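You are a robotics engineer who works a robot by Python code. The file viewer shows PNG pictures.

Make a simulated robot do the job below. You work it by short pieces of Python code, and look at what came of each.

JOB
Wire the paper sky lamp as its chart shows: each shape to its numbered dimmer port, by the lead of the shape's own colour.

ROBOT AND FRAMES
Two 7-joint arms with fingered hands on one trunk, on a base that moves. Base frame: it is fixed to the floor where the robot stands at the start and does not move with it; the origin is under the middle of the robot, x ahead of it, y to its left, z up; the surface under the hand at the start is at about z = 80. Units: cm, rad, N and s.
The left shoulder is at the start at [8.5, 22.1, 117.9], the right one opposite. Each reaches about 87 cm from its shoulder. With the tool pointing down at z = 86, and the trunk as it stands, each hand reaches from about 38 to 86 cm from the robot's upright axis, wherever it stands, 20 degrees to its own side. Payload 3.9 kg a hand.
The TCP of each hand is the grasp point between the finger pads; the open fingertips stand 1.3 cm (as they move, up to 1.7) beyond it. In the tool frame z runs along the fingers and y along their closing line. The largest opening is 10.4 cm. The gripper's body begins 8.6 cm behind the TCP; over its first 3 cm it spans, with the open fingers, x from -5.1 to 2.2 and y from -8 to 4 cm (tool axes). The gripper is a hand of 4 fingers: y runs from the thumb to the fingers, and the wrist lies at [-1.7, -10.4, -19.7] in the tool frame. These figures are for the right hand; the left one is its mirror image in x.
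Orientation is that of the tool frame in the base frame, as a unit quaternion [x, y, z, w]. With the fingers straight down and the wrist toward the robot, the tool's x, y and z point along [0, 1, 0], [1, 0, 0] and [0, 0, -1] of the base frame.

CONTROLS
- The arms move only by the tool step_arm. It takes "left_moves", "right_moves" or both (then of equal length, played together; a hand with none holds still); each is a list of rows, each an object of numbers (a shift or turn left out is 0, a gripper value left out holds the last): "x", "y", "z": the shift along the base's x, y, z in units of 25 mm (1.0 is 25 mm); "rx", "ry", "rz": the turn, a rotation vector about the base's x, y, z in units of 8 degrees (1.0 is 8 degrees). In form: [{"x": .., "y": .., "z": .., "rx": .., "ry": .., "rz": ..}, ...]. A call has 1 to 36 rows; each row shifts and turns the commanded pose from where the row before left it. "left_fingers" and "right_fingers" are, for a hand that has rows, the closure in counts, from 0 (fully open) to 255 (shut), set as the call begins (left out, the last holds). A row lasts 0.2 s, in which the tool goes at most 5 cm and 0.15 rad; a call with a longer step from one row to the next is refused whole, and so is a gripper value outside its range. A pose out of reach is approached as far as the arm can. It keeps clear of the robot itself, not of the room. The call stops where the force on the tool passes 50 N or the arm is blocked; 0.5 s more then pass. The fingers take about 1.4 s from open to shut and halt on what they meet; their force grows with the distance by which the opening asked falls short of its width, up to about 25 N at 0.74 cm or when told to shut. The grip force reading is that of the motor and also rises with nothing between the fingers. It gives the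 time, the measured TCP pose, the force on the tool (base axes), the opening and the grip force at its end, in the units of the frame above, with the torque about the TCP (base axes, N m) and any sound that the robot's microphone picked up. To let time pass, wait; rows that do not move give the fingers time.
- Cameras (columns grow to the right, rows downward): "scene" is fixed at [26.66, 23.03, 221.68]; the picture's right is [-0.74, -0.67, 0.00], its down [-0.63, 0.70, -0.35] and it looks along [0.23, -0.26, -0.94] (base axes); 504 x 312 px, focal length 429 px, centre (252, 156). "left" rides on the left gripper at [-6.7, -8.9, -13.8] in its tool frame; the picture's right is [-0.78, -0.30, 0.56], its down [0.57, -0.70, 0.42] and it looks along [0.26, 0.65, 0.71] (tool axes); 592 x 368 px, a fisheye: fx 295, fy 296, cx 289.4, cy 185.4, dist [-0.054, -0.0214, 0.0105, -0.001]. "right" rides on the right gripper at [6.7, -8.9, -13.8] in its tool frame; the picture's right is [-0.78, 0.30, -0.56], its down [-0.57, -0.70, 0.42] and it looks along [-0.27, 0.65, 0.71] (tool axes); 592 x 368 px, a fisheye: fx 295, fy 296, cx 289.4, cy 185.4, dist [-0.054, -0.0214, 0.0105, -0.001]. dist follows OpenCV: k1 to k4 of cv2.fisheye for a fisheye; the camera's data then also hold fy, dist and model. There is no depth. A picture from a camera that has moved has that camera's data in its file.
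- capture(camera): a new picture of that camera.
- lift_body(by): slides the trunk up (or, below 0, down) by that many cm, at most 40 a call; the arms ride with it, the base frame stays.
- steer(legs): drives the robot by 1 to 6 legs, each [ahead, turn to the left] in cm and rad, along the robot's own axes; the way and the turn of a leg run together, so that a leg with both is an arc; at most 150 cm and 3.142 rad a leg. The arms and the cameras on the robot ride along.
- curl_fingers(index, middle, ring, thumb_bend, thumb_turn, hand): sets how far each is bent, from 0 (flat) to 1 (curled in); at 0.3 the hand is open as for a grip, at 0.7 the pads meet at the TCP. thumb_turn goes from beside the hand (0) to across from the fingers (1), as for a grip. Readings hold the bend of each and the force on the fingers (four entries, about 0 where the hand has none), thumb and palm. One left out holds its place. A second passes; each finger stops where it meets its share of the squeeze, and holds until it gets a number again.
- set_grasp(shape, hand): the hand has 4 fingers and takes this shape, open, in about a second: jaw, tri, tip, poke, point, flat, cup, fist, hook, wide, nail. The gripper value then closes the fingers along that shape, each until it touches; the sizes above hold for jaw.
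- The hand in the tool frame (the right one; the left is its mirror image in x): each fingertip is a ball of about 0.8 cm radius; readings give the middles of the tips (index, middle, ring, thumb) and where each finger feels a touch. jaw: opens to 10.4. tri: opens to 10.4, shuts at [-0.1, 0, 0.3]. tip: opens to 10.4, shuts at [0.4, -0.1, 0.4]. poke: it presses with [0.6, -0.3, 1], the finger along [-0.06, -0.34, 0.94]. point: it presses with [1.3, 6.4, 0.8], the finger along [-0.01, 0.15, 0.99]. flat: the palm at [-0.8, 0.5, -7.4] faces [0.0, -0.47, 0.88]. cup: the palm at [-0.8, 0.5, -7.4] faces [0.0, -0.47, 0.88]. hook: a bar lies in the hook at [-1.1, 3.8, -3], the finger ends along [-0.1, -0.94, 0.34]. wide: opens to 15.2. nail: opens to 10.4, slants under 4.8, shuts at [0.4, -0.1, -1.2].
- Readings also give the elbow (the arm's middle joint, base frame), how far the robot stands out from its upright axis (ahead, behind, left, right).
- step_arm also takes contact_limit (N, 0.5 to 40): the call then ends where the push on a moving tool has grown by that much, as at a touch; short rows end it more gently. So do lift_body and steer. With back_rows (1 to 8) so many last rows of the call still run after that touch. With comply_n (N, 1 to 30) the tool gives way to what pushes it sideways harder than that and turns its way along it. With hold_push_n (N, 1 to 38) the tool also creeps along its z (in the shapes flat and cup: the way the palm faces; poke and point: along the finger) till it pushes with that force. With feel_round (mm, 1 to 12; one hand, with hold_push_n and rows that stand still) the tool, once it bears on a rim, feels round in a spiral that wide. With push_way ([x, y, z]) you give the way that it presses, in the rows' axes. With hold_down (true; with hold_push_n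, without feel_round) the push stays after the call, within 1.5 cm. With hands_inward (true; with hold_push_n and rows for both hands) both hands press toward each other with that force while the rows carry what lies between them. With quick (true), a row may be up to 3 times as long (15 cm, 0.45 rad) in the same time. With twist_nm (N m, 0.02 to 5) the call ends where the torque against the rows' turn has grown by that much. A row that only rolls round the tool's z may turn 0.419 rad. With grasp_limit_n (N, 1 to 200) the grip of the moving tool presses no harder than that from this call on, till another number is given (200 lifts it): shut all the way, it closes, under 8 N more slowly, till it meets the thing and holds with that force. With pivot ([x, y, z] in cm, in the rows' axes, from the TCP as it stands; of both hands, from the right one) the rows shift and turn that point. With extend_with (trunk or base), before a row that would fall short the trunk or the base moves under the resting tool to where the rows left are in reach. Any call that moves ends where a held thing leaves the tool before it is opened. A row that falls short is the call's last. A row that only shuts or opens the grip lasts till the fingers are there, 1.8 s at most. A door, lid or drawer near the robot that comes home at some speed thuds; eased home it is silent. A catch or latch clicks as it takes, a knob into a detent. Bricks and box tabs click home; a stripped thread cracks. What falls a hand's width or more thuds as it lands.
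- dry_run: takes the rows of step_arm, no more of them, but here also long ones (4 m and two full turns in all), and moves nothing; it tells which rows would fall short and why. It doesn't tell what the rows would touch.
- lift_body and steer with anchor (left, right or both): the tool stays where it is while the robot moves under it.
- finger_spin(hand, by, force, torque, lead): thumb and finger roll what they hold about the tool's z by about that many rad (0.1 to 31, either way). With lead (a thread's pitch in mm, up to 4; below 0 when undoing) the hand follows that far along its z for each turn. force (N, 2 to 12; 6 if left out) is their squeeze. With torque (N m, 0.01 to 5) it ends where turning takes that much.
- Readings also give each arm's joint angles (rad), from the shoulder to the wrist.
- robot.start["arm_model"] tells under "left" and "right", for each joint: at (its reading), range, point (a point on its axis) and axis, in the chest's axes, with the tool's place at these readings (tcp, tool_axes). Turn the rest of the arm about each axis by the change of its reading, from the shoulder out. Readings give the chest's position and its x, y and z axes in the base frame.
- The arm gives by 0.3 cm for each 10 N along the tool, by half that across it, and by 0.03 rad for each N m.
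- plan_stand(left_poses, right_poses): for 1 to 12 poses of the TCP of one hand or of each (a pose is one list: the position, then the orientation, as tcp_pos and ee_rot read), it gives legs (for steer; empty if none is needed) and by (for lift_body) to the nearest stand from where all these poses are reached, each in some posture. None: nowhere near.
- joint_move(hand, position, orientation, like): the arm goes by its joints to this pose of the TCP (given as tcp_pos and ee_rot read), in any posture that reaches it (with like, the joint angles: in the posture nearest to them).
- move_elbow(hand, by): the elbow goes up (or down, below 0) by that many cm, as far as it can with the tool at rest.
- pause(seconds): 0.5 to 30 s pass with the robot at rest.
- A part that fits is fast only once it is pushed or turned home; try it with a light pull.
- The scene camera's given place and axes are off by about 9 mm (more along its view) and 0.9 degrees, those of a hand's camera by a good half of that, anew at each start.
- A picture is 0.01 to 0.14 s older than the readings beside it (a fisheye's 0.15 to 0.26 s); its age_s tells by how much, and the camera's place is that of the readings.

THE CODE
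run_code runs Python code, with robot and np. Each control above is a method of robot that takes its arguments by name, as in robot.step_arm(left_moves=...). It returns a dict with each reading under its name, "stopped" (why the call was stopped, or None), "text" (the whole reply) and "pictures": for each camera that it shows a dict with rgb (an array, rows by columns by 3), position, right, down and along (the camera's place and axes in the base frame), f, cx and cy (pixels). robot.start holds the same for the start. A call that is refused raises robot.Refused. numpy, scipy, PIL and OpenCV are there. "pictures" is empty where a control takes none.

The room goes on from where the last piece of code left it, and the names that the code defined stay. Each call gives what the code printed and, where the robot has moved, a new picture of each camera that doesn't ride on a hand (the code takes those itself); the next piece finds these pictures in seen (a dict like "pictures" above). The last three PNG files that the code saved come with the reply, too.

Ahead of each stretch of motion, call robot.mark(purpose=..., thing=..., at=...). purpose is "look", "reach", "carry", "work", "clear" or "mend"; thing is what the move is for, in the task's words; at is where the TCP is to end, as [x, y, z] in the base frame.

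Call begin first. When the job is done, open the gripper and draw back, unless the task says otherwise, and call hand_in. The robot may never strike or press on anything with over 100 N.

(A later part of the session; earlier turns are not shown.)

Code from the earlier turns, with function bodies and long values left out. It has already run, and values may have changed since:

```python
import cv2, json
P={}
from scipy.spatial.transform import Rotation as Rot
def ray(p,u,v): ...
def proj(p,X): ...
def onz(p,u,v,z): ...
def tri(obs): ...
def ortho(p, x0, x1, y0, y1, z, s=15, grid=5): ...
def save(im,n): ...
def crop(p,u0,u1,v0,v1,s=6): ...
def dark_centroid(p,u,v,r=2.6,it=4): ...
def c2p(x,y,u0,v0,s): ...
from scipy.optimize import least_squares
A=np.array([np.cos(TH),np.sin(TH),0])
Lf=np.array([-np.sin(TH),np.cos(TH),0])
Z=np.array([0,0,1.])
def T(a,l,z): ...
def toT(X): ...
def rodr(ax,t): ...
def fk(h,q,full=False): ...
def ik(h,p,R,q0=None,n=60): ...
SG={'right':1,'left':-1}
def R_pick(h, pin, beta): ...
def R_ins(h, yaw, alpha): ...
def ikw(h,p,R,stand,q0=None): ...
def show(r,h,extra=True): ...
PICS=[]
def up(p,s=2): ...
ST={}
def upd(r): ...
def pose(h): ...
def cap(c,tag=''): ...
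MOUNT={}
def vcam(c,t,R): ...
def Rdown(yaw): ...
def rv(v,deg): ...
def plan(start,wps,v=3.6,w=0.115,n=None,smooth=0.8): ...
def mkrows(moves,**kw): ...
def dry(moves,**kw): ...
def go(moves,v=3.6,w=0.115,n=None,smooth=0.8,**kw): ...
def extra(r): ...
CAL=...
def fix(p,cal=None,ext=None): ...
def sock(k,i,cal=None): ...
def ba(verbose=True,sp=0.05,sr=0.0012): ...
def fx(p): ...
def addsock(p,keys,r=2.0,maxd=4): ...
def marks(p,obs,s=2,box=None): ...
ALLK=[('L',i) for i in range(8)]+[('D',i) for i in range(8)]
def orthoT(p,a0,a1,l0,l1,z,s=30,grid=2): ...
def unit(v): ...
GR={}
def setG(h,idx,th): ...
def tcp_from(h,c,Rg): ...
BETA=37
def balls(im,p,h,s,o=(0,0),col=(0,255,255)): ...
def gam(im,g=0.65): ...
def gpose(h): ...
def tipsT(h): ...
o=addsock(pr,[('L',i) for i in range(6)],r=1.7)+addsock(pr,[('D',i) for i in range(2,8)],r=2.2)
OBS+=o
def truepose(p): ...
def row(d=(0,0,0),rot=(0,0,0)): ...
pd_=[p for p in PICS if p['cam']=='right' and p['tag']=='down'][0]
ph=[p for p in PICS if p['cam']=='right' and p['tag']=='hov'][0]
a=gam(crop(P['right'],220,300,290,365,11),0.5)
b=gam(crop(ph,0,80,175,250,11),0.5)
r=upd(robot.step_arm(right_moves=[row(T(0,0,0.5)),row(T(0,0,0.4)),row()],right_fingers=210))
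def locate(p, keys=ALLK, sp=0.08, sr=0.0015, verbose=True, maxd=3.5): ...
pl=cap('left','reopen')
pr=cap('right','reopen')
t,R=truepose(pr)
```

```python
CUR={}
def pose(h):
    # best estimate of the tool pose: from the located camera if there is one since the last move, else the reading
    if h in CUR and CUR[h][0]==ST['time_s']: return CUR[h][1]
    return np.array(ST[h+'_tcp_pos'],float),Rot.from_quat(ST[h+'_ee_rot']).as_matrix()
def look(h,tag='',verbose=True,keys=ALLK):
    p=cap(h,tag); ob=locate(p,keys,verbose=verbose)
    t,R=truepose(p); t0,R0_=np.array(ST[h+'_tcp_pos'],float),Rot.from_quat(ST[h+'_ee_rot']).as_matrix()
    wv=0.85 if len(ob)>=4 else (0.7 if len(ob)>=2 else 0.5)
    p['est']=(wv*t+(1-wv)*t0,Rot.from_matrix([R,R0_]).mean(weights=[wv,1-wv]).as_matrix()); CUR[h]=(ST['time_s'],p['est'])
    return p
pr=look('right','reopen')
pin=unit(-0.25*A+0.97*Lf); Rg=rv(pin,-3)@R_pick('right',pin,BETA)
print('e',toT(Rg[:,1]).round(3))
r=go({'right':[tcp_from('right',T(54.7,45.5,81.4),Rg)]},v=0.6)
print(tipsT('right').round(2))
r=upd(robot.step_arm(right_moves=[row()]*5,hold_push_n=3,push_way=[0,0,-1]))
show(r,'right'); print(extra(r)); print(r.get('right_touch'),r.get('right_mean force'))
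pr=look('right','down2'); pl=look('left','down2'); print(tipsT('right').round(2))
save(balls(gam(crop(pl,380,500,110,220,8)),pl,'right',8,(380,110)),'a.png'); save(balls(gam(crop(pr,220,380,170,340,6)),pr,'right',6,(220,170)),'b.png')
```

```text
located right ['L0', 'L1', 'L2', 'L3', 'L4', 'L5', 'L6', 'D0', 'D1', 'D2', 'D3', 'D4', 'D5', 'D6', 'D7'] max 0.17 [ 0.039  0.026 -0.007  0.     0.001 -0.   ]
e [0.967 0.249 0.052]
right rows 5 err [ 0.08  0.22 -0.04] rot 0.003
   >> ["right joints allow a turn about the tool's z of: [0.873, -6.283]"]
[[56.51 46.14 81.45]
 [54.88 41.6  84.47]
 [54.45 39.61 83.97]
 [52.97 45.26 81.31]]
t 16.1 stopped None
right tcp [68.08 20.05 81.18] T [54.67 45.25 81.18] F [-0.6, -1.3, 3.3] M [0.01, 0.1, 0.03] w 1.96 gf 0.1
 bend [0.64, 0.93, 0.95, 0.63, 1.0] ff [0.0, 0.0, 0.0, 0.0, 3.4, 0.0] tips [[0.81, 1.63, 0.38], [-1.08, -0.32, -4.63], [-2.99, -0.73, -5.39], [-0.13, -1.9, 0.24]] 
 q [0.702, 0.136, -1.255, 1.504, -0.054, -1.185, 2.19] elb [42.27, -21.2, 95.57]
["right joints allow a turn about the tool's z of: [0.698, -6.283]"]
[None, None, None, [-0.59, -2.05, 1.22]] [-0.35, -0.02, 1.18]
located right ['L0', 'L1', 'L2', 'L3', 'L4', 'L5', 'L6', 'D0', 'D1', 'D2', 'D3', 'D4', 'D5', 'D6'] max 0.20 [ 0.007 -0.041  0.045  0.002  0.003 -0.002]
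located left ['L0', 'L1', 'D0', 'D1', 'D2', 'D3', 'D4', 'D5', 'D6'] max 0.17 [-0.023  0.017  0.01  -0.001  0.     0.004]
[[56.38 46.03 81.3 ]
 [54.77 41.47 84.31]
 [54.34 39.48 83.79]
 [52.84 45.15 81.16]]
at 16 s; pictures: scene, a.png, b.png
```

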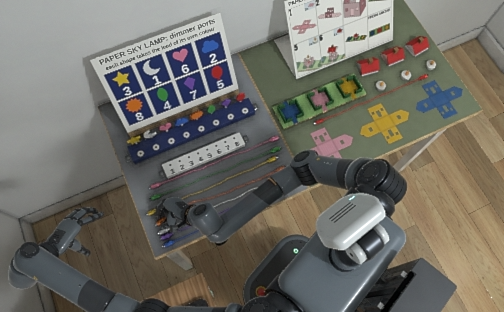

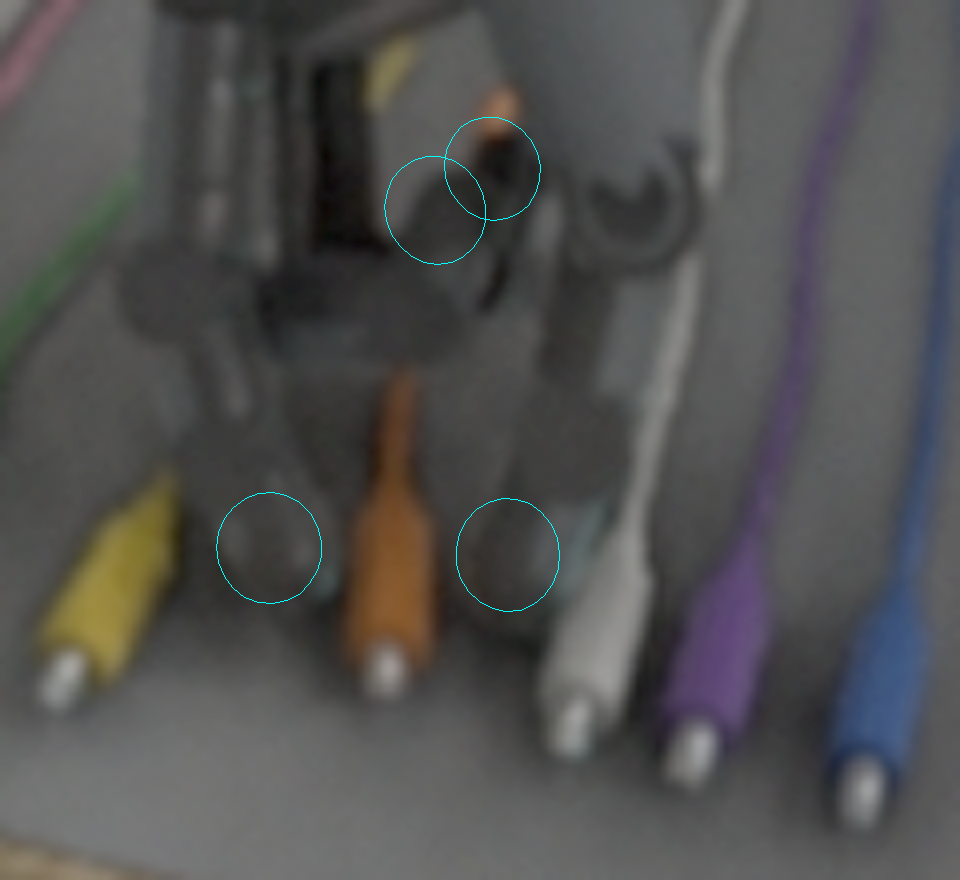

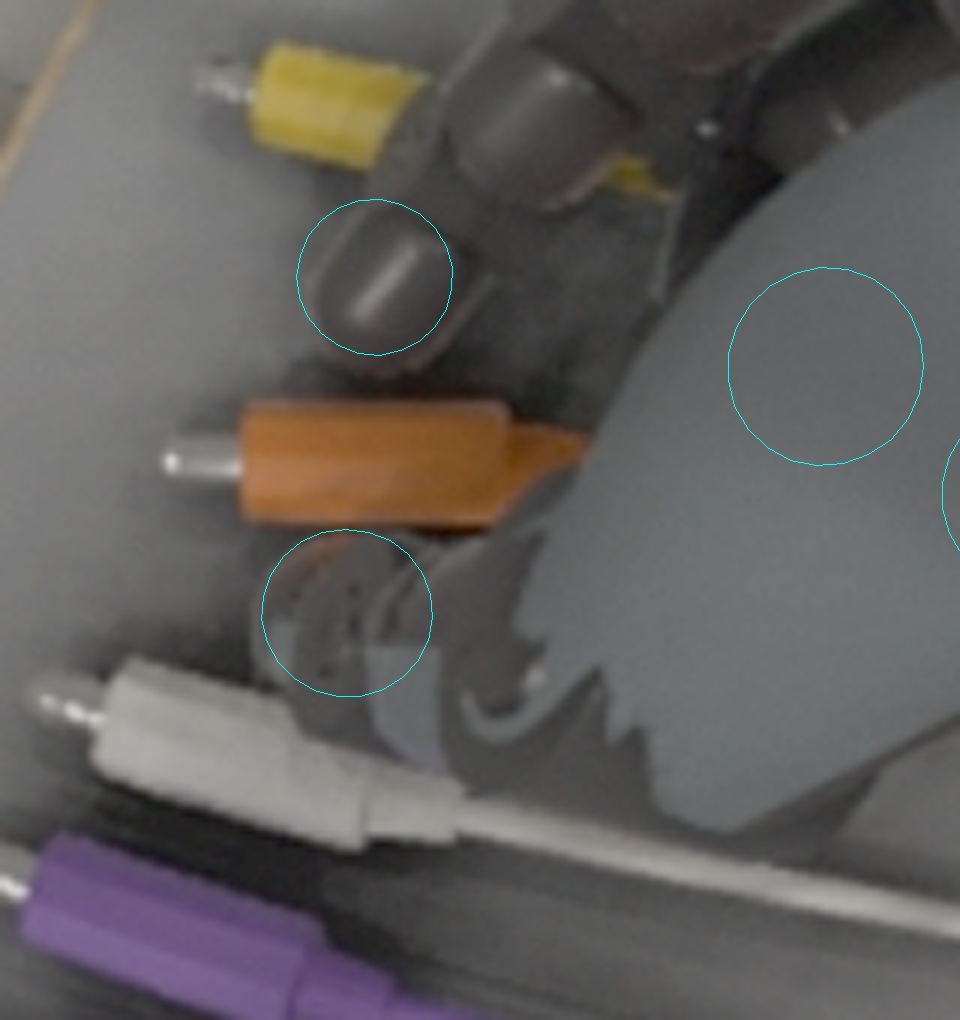

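```python
t,R=pose('right'); th=R@np.array(ST['right_fingertips'][3])
ax=pin*1.0
test=rv(ax,6)@Rg[:,1]; print(toT(test).round(3))
r=upd(robot.step_arm(right_moves=[row(T(0.06,0,0),ax*3),row(T(0.06,0,0),ax*3),row(),row()],pivot=th.tolist(),hold_push_n=3,push_way=[0,0,-1]))
show(r,'right'); print(extra(r)); print(r.get('right_touch'),r.get('right_mean force')); print(tipsT('right').round(2))
r=upd(robot.step_arm(right_moves=[row()]*5,right_fingers=255,grasp_limit_n=5,hold_push_n=3,push_way=[0,0,-1]))
show(r,'right'); print(extra(r)); print(r.get('right_touch'),r.get('right_mean force'))
pr=look('right','closed2'); pl=look('left','closed2'); print(tipsT('right').round(2))
save(balls(gam(crop(pl,380,500,110,220,8)),pl,'right',8,(380,110)),'a.png'); save(balls(gam(crop(pr,220,380,170,340,6)),pr,'right',6,(220,170)),'b.png')
```

```text
[ 0.967  0.249 -0.052]
t 17.1 stopped None
right tcp [68.31 19.83 81.14] T [54.97 45.14 81.14] F [0.5, -1.2, 5.0] M [0.0, -0.05, -0.02] w 1.64 gf 0.0
 bend [0.64, 0.93, 0.95, 0.63, 1.0] ff [4.5, 0.0, 0.0, 0.0, 0.0, 0.0] tips [[0.8, 1.47, 0.46], [-1.08, -0.32, -4.63], [-2.99, -0.73, -5.39], [-0.13, -1.9, 0.24]] 
 q [0.71, 0.126, -1.199, 1.504, 0.073, -1.203, 2.128] elb [42.49, -21.05, 95.77]
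["right joints allow a turn about the tool's z of: [0.873, -2.967]"]
[[0.29, 1.73, 1.28], None, None, None] [1.18, -0.1, 4.37]
[[56.42 46.07 80.95]
 [55.28 41.57 84.28]
 [54.8  39.57 83.86]
 [53.05 45.16 81.23]]
t 18.9 stopped None
right tcp [68.28 19.89 81.12] T [54.92 45.18 81.12] F [0.6, 0.0, 2.9] M [-0.01, 0.03, 0.0] w 0.53 gf 4.7
 bend [0.7, 0.99, 1.0, 0.68, 1.0] ff [4.4, 0.1, 0.0, 0.0, 6.0, 0.0] tips [[0.71, 0.74, 0.42], [-1.04, -0.25, -5.36], [-3.03, -0.65, -6.18], [-0.04, -1.21, 0.29]] 
 q [0.71, 0.126, -1.197, 1.504, 0.079, -1.204, 2.126] elb [42.49, -21.05, 95.77]
["right joints allow a turn about the tool's z of: [0.873, -2.967]"]
[[0.53, 0.37, 0.47], None, None, [-0.31, -0.73, 0.83]] [0.35, 0.39, 2.41]
located right ['L0', 'L1', 'L2', 'L3', 'L4', 'L5', 'D0', 'D1', 'D2', 'D3', 'D4', 'D5', 'D6'] max 0.17 [ 0.085 -0.013  0.072  0.001 -0.     0.001]
located left ['L0', 'L1', 'D0', 'D1', 'D2', 'D3', 'D4', 'D5', 'D6'] max 0.23 [-0.034  0.024 -0.003 -0.001  0.     0.004]
[[55.65 45.99 81.06]
 [55.44 41.2  84.87]
 [54.98 39.1  84.46]
 [53.69 45.29 81.11]]
at 19 s; pictures: scene, a.png, b.png
```

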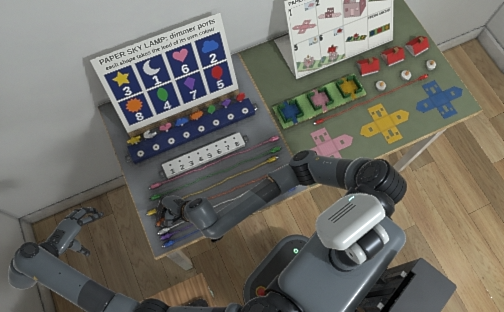

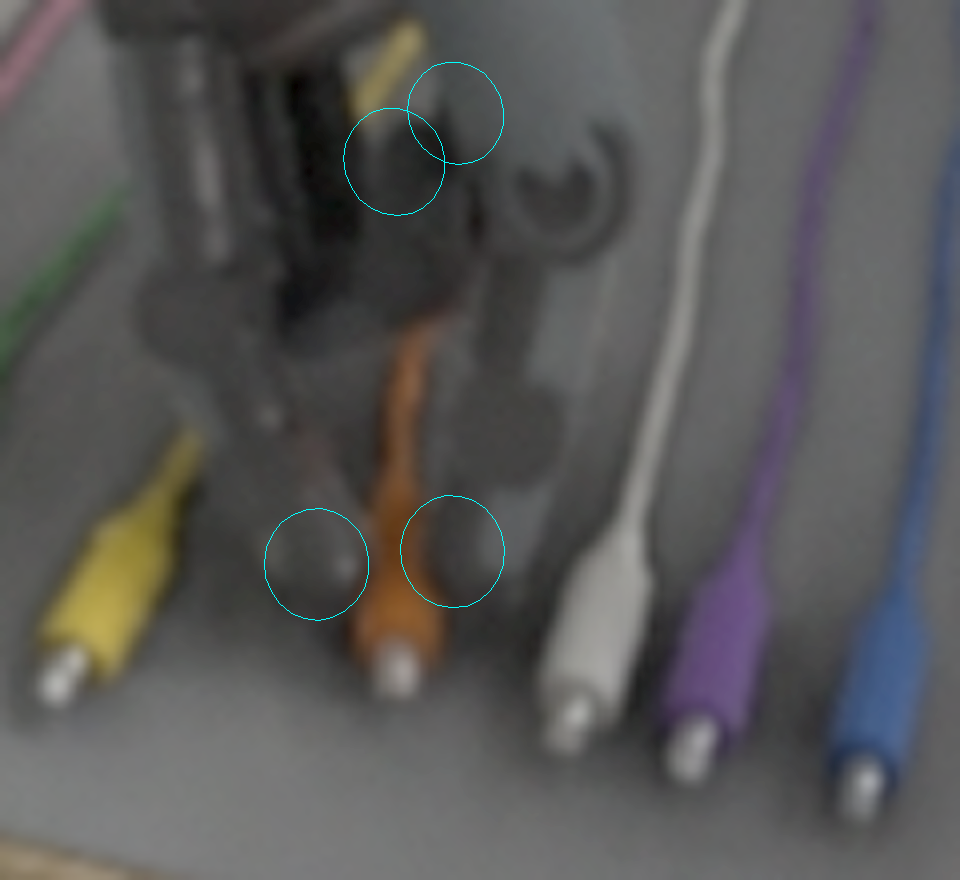

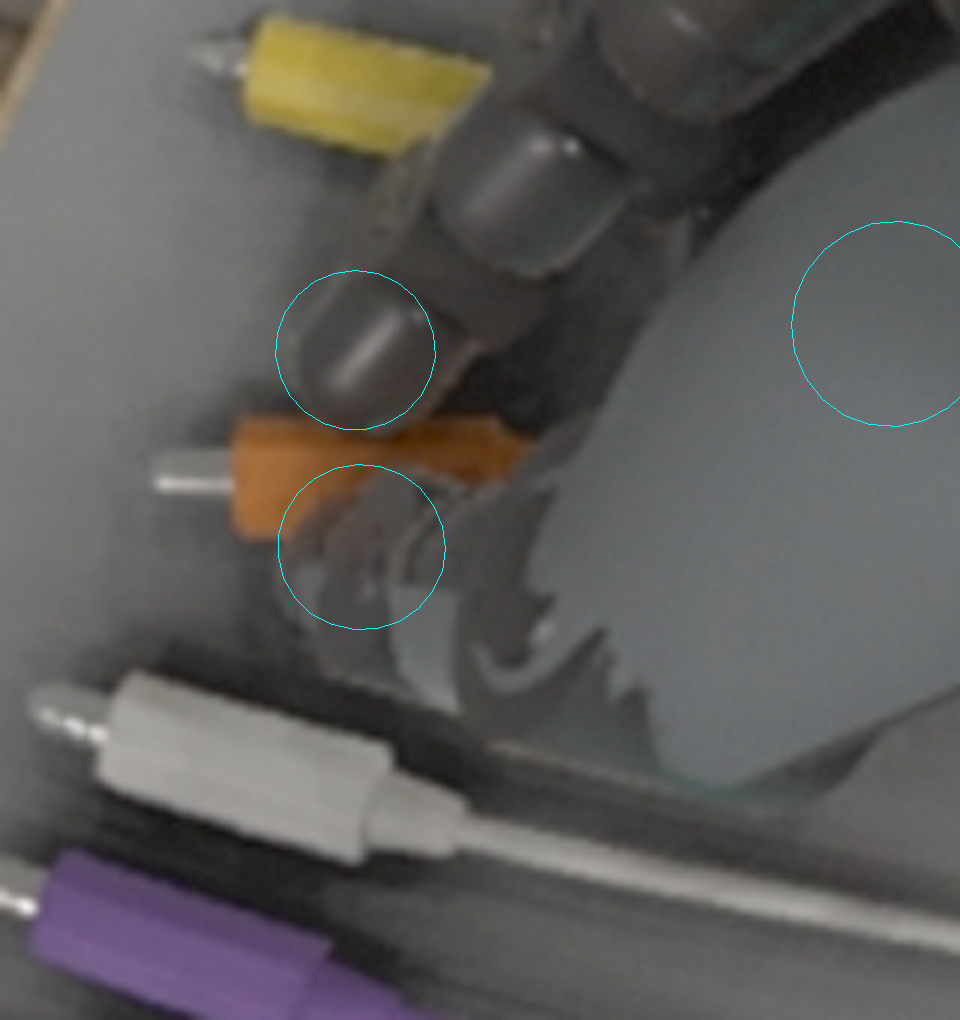

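```python
robot.mark(purpose='carry',thing='plug of the orange lead',at=[68.3,19.9,85.0])
r=upd(robot.step_arm(right_moves=[row(T(0,0,0.5))]+[row(T(0,0,0.8))]*4))
show(r,'right'); print(extra(r)); print(r.get('right_touch'),r.get('right_mean force'))
pr=look('right','lift'); pl=look('left','lift'); print(tipsT('right').round(2))
save(balls(gam(crop(pl,380,500,80,200,8)),pl,'right',8,(380,80)),'a.png'); save(balls(gam(crop(pr,220,380,170,340,6)),pr,'right',6,(220,170)),'b.png')
```

```text
t 20.3 stopped None
right tcp [68.25 20.03 84.62] T [54.84 45.3  84.62] F [-0.2, 0.1, -0.3] M [0.03, 0.01, -0.02] w 0.58 gf 2.3
 bend [0.69, 0.97, 0.99, 0.68, 1.0] ff [2.3, 0.1, 0.0, 0.1, 2.0, 0.0] tips [[0.67, 0.85, 0.44], [-1.13, -0.29, -5.17], [-3.0, -0.59, -5.93], [-0.05, -1.03, 0.28]] 
 q [0.731, 0.127, -1.15, 1.581, 0.108, -1.293, 2.087] elb [43.19, -20.91, 96.62]
["right joints allow a turn about the tool's z of: [0.873, -3.491]"]
[[0.43, 0.39, 0.55], None, None, [-0.07, -0.5, 0.47]] None
located right ['L0', 'L1', 'L2', 'L3', 'L4', 'L5', 'L6', 'D0', 'D1', 'D2', 'D3', 'D4', 'D5', 'D6'] max 0.17 [ 0.174  0.299  0.39   0.    -0.001 -0.001]
located left ['L0', 'L1', 'D0', 'D1', 'D2', 'D3', 'D4', 'D5', 'D6'] max 0.18 [-0.02   0.013  0.013 -0.001  0.     0.004]
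[[55.76 45.91 84.32]
 [55.37 41.17 87.99]
 [55.01 39.21 87.58]
 [53.87 45.2  84.39]]
at 20 s; pictures: scene, a.png, b.png
```

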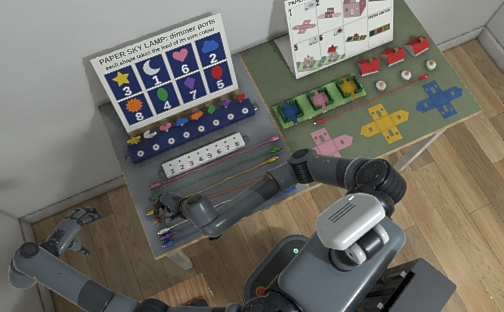

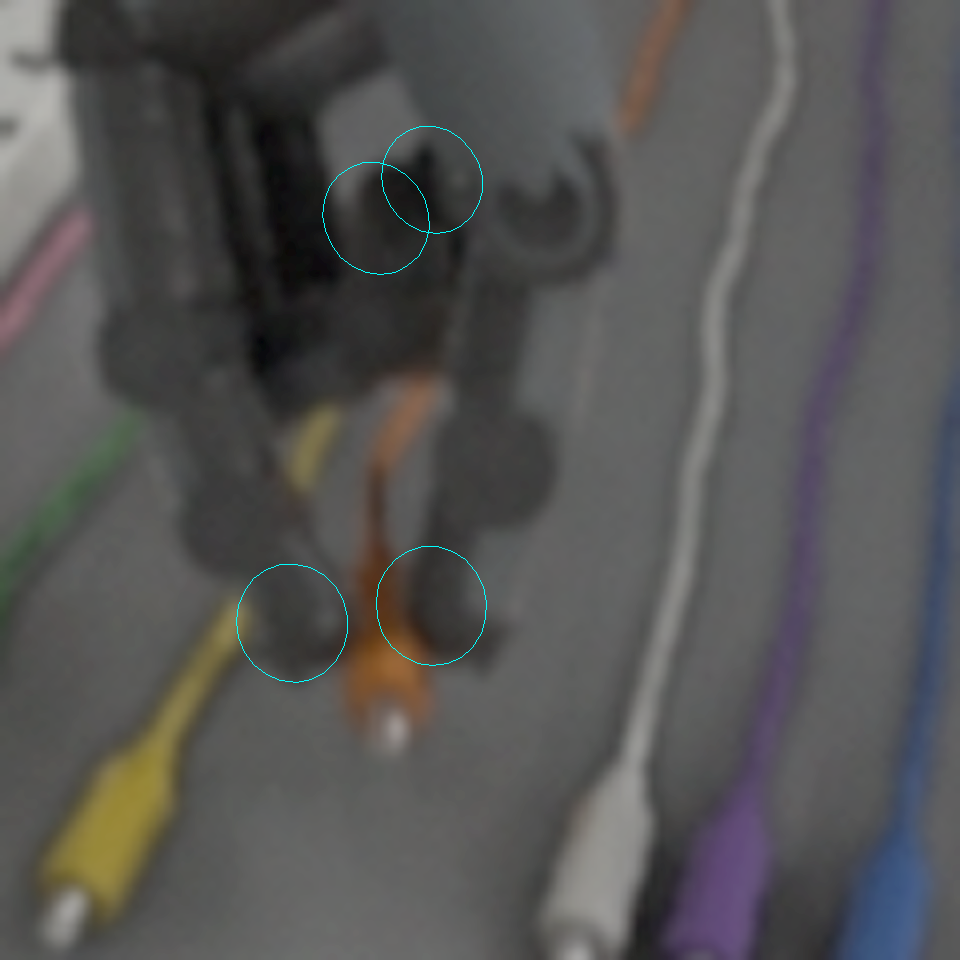

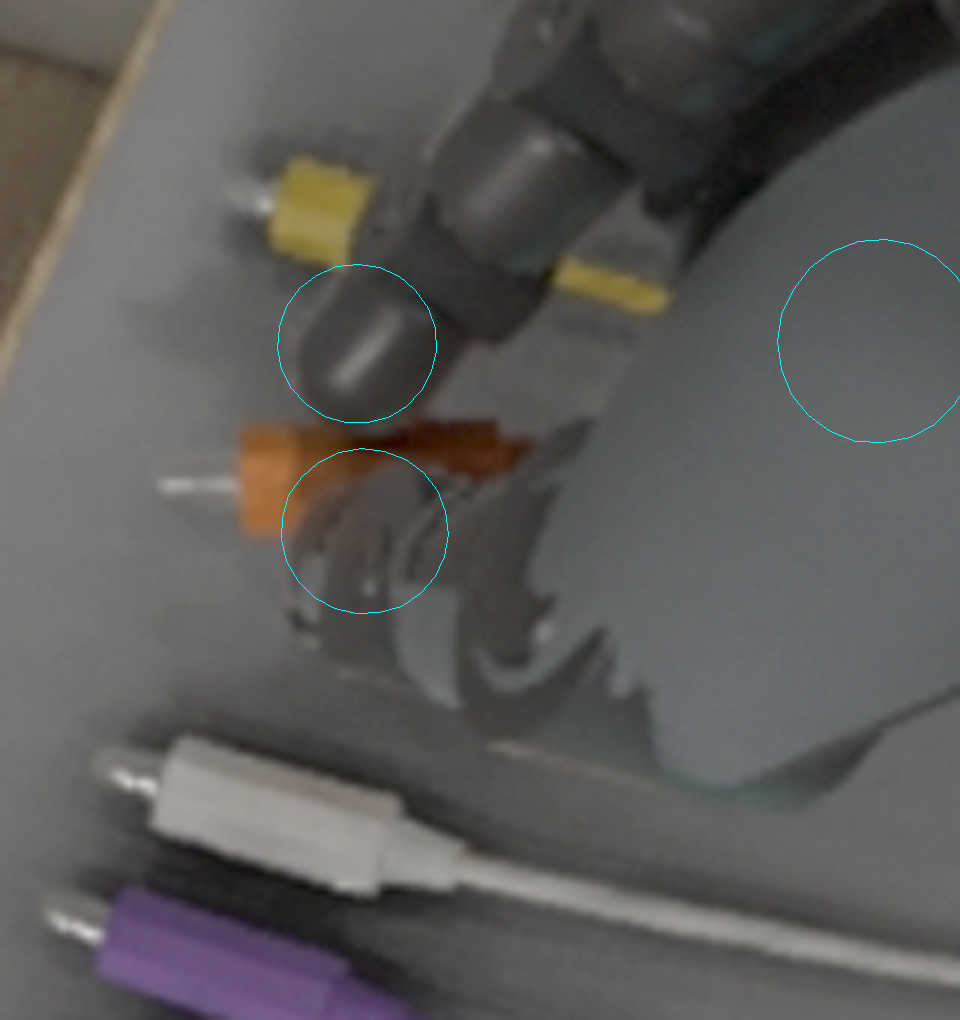

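```python
BL,BR,PL,PRd,RL,RR=2.6,0.58,0.9,0.25,0.9,0.36
def wire(im,p,F,d,s,o=(0,0),col=(0,255,0)):
    # F: centre of the body's front face, d: pin direction (base frame)
    q=fx(p); v=unit(F-q['position']); e1=unit(np.cross(d,v)); e2=np.cross(d,e1); an=np.linspace(0,2*np.pi,25)
    C=np.cos(an)[:,None]*e1+np.sin(an)[:,None]*e2
    def pl_(X): cv2.polylines(im,[np.round(((proj(q,X)-o+.5)*s-.5)*16).astype(np.int32)],False,col,1,cv2.LINE_AA,4)
    for t0,t1,r0,r1 in [(-BL,0,BR,BR),(0,PL,PRd,PRd),(-BL-RL,-BL,0.25,0.42)]:
        for sg in(1,-1): pl_(np.array([F+t0*d+sg*r0*e1,F+t1*d+sg*r1*e1]))
    pl_(F+BR*C); pl_(F-BL*d+BR*C); pl_(F+PL*d+PRd*C)
    return im
def around(p,X,half=30,s=10,g=0.65):
    u,v=proj(fx(p),X); u0=int(np.clip(u-half,0,592-2*half)); v0=int(np.clip(v-half,0,368-2*half))
    return gam(crop(p,u0,u0+2*half,v0,v0+2*half,s),g).copy(),(u0,v0),s
CUR.clear()
pr=look('right','lift'); pl=look('left','lift'); print(tipsT('right').round(2))
t,R=pose('right'); tips=np.array(ST['right_fingertips']); cm=t+R@(tips[0]+tips[3])/2
F=cm-0.4*Z+1.25*pin
a,o,s=around(pr,cm,45,9); a=wire(a,pr,F,pin,s,o); b,o,s=around(pl,cm,27,15); b=wire(b,pl,F,pin,s,o)
save(np.concatenate([a,b],1),'a.png')
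```

```text
located right ['L0', 'L1', 'L2', 'L3', 'L4', 'L5', 'L6', 'D0', 'D1', 'D2', 'D3', 'D4', 'D5', 'D6'] max 0.15 [ 0.175  0.299  0.391  0.    -0.001 -0.001]
located left ['L0', 'L1', 'D0', 'D1', 'D2', 'D3', 'D4', 'D5', 'D6'] max 0.18 [-0.021  0.013  0.01  -0.001  0.     0.004]
[[55.76 45.9  84.31]
 [55.37 41.17 87.99]
 [55.01 39.21 87.58]
 [53.87 45.2  84.39]]
at 20 s; pictures: a.png
```

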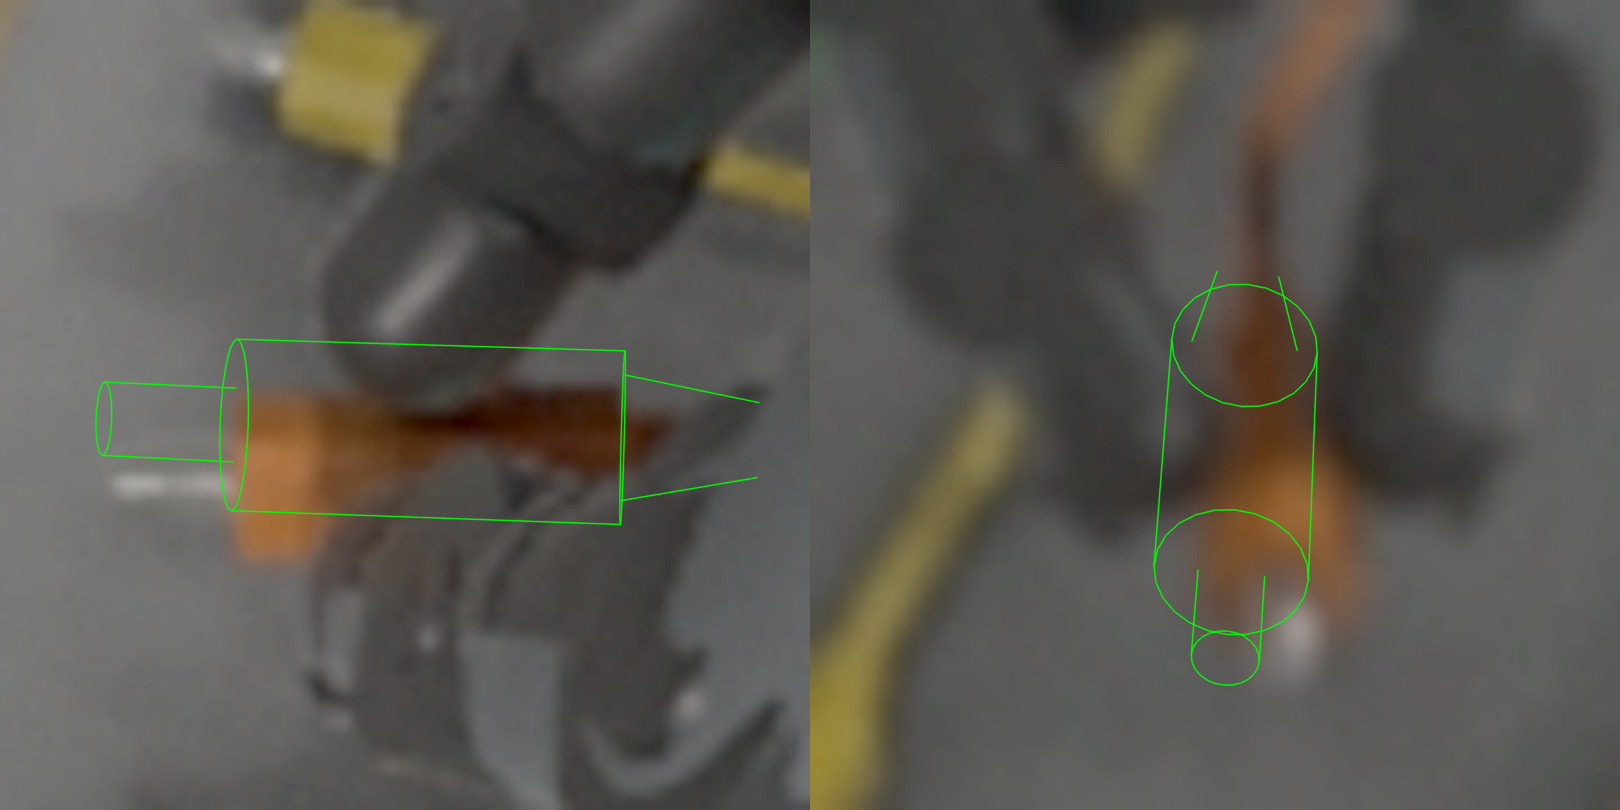

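```python
def go(moves,v=3.6,w=0.115,n=None,smooth=0.8,still=1,**kw):
    a=mkrows(moves,v=v,w=w,n=n,smooth=smooth)
    for k in a: a[k]=a[k]+[row()]*still
    r=upd(robot.step_arm(**a,**kw))
    for h,wp in moves.items():
        p,R=pose(h); print(h,'rows',len(a[h+'_moves']),'err',toT(p-wp[-1][0]).round(2),'rot %.3f'%Rot.from_matrix(R@wp[-1][1].T).magnitude(),'w',r[h+'_gripper_width'],'ff',r[h+'_finger forces'],'F',r[h+'_wrist_force'])
    ex=[e for e in extra(r) if 'allow a turn' not in e]
    if ex: print('   >>',ex)
    return r
def ins_pose(h,Ft,dt,X,yaw,down=-Z):
    # tool pose that puts the plug's front-face centre Ft (tool frame, axis dt) at X, pin along down, fingers heading yaw
    y=np.radians(yaw); hv=np.cos(y)*A+np.sin(y)*Lf; hv=unit(hv-down*(hv@down))
    dt=unit(dt); e=GR[h][1][:,1]; e=unit(e-dt*(e@dt)); f=np.cross(dt,e)*SG[h]
    f=f if f[2]>0 else -f
    Bt=np.c_[dt,f,np.cross(dt,f)]; Bw=np.c_[down,hv,np.cross(down,hv)]
    R=Bw@Bt.T; return X-R@Ft,R
CUR.clear()
t,R=pose('right'); dt=R.T@pin; Ft=(tips[0]+tips[3])/2+R.T@(-0.4*Z+1.25*pin)
print(dt,Ft)
W1=ins_pose('right',Ft,dt,T(66,30,89),-20)
print('cam',toT(vcam('right',*W1)['position']),'tcp',toT(W1[0]))
Wend=ins_pose('right',Ft,dt,sock('D',7),-20); print('cam at seat',toT(vcam('right',*Wend)['position']))
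mid=(T(57,41,90),Rot.from_matrix([R,W1[1]]).mean(weights=[.75,.25]).as_matrix())
dry({'right':[mid,W1]})
robot.mark(purpose='carry',thing='plug of the orange lead',at=Wend[0].round(1).tolist())
r=go({'right':[mid,W1]},v=2.5,w=0.1)
show(r,'right'); print(r.get('right_touch'))
pr=look('right','turned'); pl=look('left','turned')
t,R=pose('right'); F=t+R@Ft; d=R@dt
a,o,s=around(pr,F,45,9); a=wire(a,pr,F,d,s,o); b,o,s=around(pl,F,27,15); b=wire(b,pl,F,d,s,o)
save(np.concatenate([a,b],1),'a.png'); save(up(pl),'b.png'); save(up(pr),'c.png')
```

```text
[ 0.76506055 -0.23459765  0.59970518] [ 1.03888355 -0.30683007  1.42967915]
cam [47.82387465 28.9064578  91.78428107] tcp [65.52554213 30.13968393 90.72417642]
cam at seat [52.64388472 10.37879578 85.011359  ]
every row is in reach
right fingertips at the last pose, as now bent (base frame): [[72.9, 2.5, 90.2], [69.0, 3.6, 94.7], [68.8, 2.7, 96.5], [71.5, 0.8, 90.4]]
right rows 21 err [ 0.15 -0.16  0.21] rot 0.004 w 0.58 ff [2.2, 0.0, 0.0, 0.0, 2.0, 0.0] F [-0.3, -0.4, -0.4]
t 24.9 stopped None
right tcp [72.18  1.68 90.93] T [65.68 29.98 90.93] F [-0.3, -0.4, -0.4] M [0.03, -0.04, -0.03] w 0.58 gf 2.8
 bend [0.7, 0.97, 0.99, 0.68, 1.0] ff [2.2, 0.0, 0.0, 0.0, 2.0, 0.0] tips [[0.67, 0.85, 0.44], [-1.13, -0.29, -5.17], [-3.0, -0.59, -5.93], [-0.05, -1.03, 0.28]] 
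 q [1.23, 0.552, -1.691, 1.878, -0.031, -1.574, 1.04] elb [50.99, -28.85, 110.18]
[[0.4, 0.4, 0.61], None, None, [0.03, -0.51, 0.47]]
located right ['L1', 'L2', 'L3', 'L4', 'D0', 'D1', 'D2', 'D3', 'D4'] max 0.37 [-0.153 -0.139 -0.236  0.     0.002  0.   ]
located left ['L0', 'L1', 'D0', 'D1', 'D2', 'D3'] max 0.16 [ 0.005  0.013  0.032 -0.001 -0.     0.003]
at 25 s; pictures: scene, a.png, b.png, c.png
```

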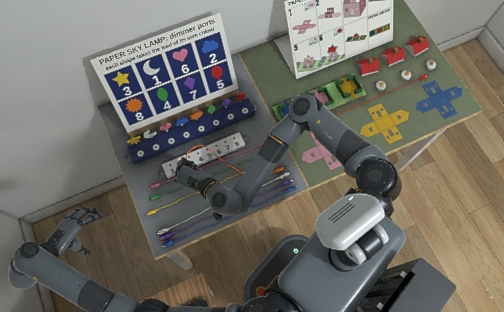

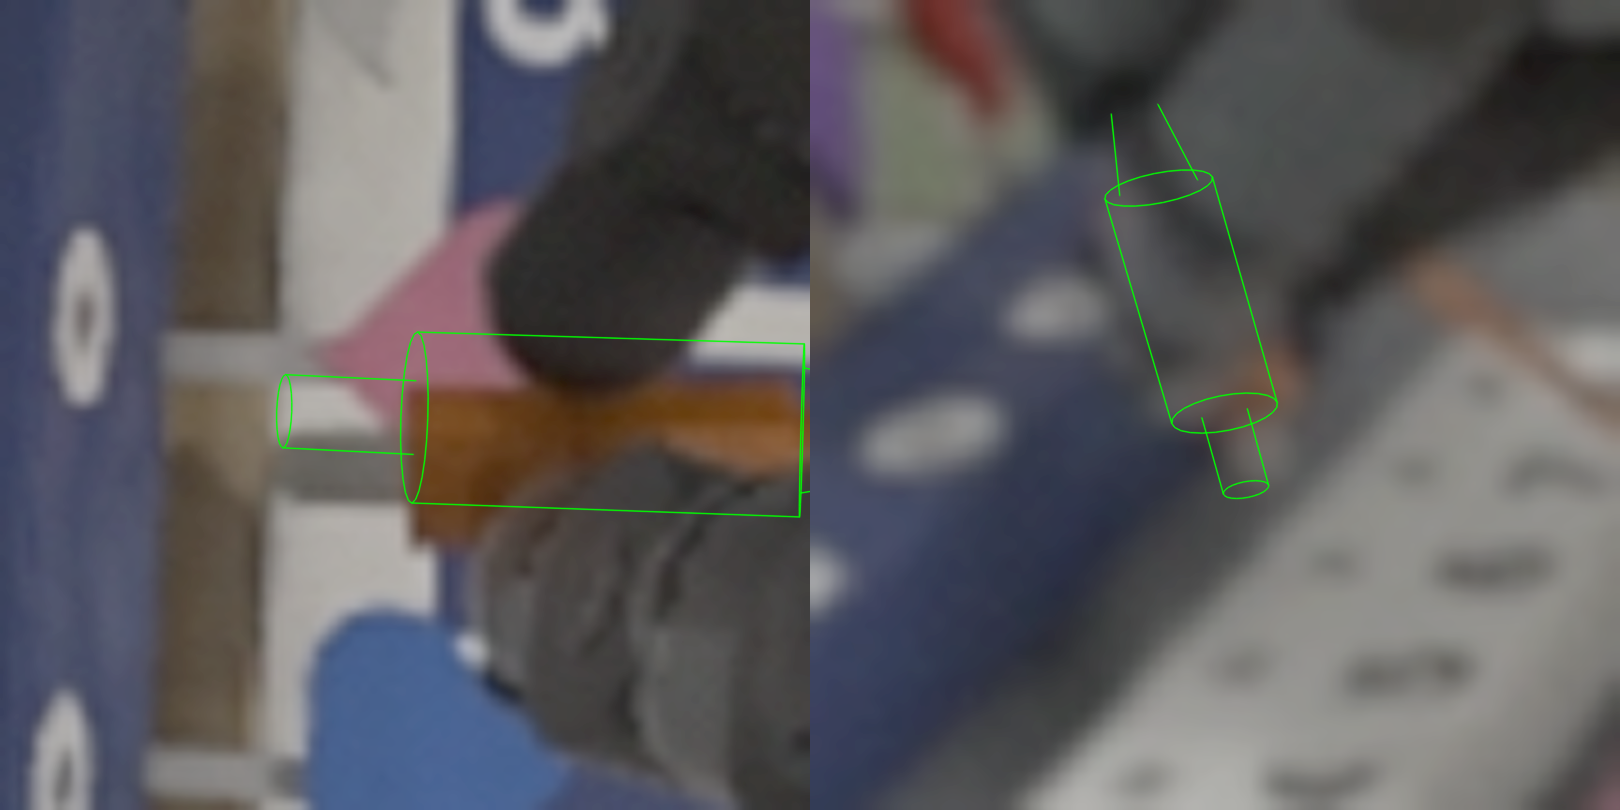

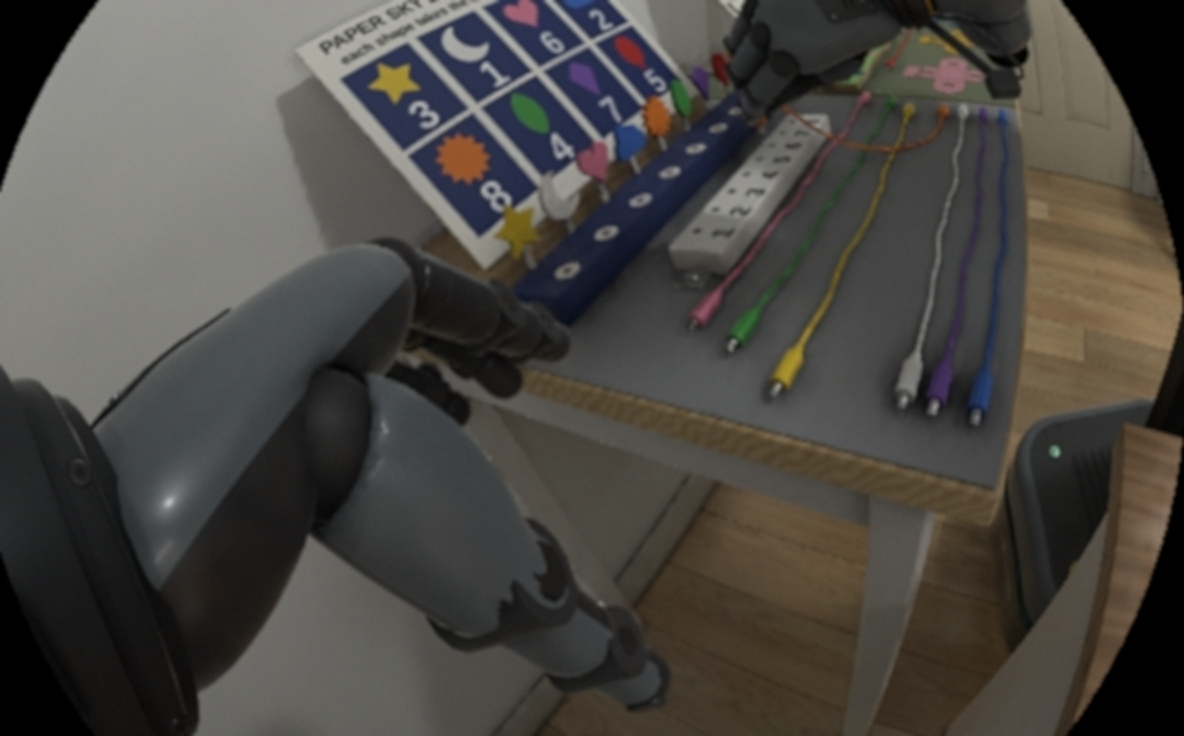

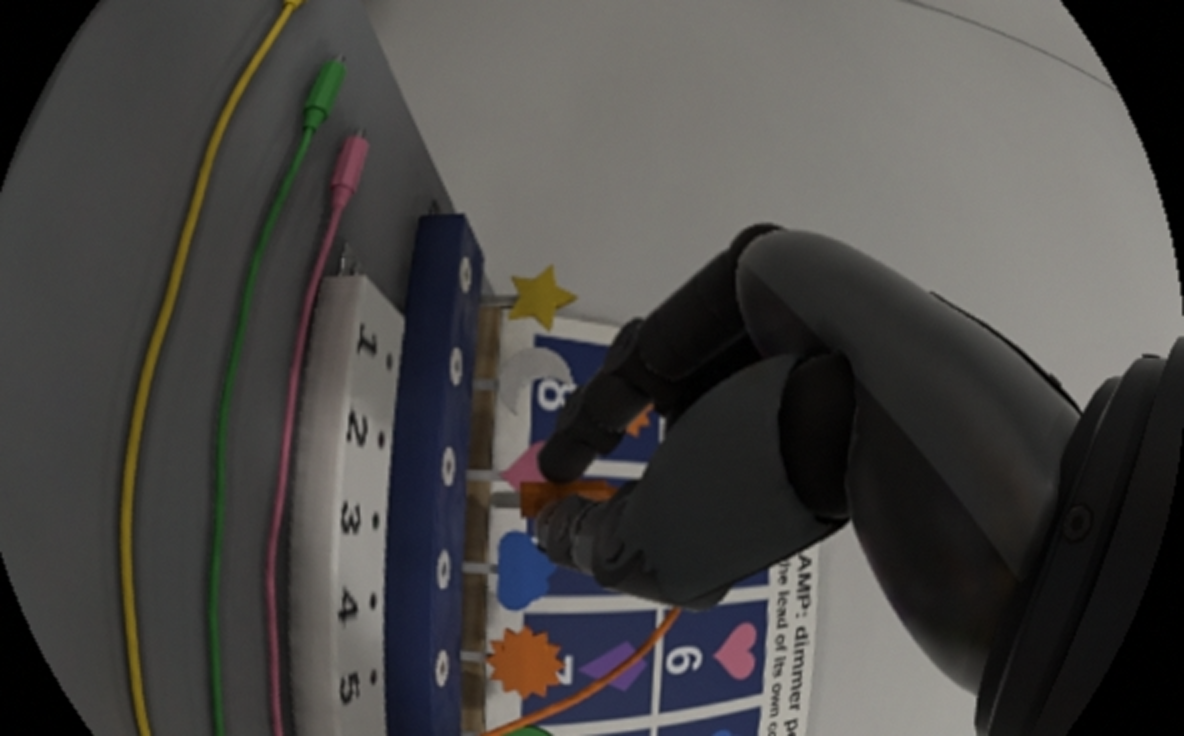

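```python
def bytag(c,t): return [p for p in PICS if p['cam']==c and p['tag']==t][-1]
for c,t_ in [('right','closed2'),('right','turned'),('left','closed2'),('left','turned')]:
    OBS+=bytag(c,t_)['ob']
res=ba(sp=0.08,sr=0.0015)
n=len(OBS)
for o,e in zip(OBS,res):
    if o[0] is pr: print(o[1],e.round(2),end=' ')
ps=cap('scene'); save(gam(crop(ps,130,330,80,240,7),0.8),'a.png')
print(ST['chest position'],ST['chest axes'])
```

```text
left [ 0.0468 -0.3899 -0.1607 -0.005   0.0065  0.0055] +- [0.142 0.14  0.159 0.002 0.003 0.002]
right [ 0.135   0.0344  0.3275 -0.0009  0.0071  0.0027] +- [0.079 0.08  0.116 0.002 0.001 0.002]
scene [ 1.2960e-01 -9.1600e-02  1.2928e+00 -1.0000e-04  9.1000e-03  6.4000e-03] +- [0.635 0.637 0.418 0.004 0.004 0.003]
L [ 7.87228e+01  2.33023e+01  8.32364e+01 -1.04000e-02  5.59440e+00] +- [0.092 0.088 0.091 0.002 0.013]
D [ 7.09139e+01  2.33721e+01  8.24404e+01 -9.70000e-03  3.39630e+00] +- [0.09  0.086 0.088 0.002 0.008]
   left start 16 rms 0.03 [ 0.018  0.053 -0.008 -0.001  0.    -0.   ]
   right start 16 rms 0.06 [-0.    -0.019 -0.046  0.001 -0.     0.001]
   scene start 16 rms 0.04 [ 0.002 -0.001  0.012 -0.     0.     0.   ]
   right mid2 7 rms 0.08 [ 0.089 -0.044  0.077  0.     0.001 -0.001]
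   left park2 7 rms 0.08 [-0.024 -0.093 -0.006  0.001 -0.001 -0.001]
   right hov 15 rms 0.06 [-0.101 -0.012  0.036 -0.001 -0.001 -0.002]
   right down 12 rms 0.05 [-0.049  0.084 -0.032 -0.001 -0.     0.001]
   right closed2 13 rms 0.06 [ 0.05  -0.008  0.043  0.    -0.     0.001]
   right turned 9 rms 0.13 [ 0.014  0.009 -0.059  0.     0.001 -0.   ]
   left closed2 9 rms 0.09 [-0.005  0.01  -0.008 -0.     0.     0.001]
   left turned 6 rms 0.06 [ 0.013  0.003  0.013 -0.     0.     0.   ]
('L', 1) [-0.15 -0.16] ('L', 2) [0.29 0.04] ('L', 3) [0.12 0.04] ('L', 4) [ 0.07 -0.03] ('D', 0) [ 0.08 -0.17] ('D', 1) [-0.05  0.17] ('D', 2) [-0.06  0.19] ('D', 3) [-0.11  0.01] ('D', 4) [-0.09 -0.12] [15.15, -0.02, 117.15] [[1.0, -0.002, -0.0002], [0.002, 1.0, -0.0002], [0.0002, 0.0002, 1.0]]
at 25 s; pictures: a.png
```

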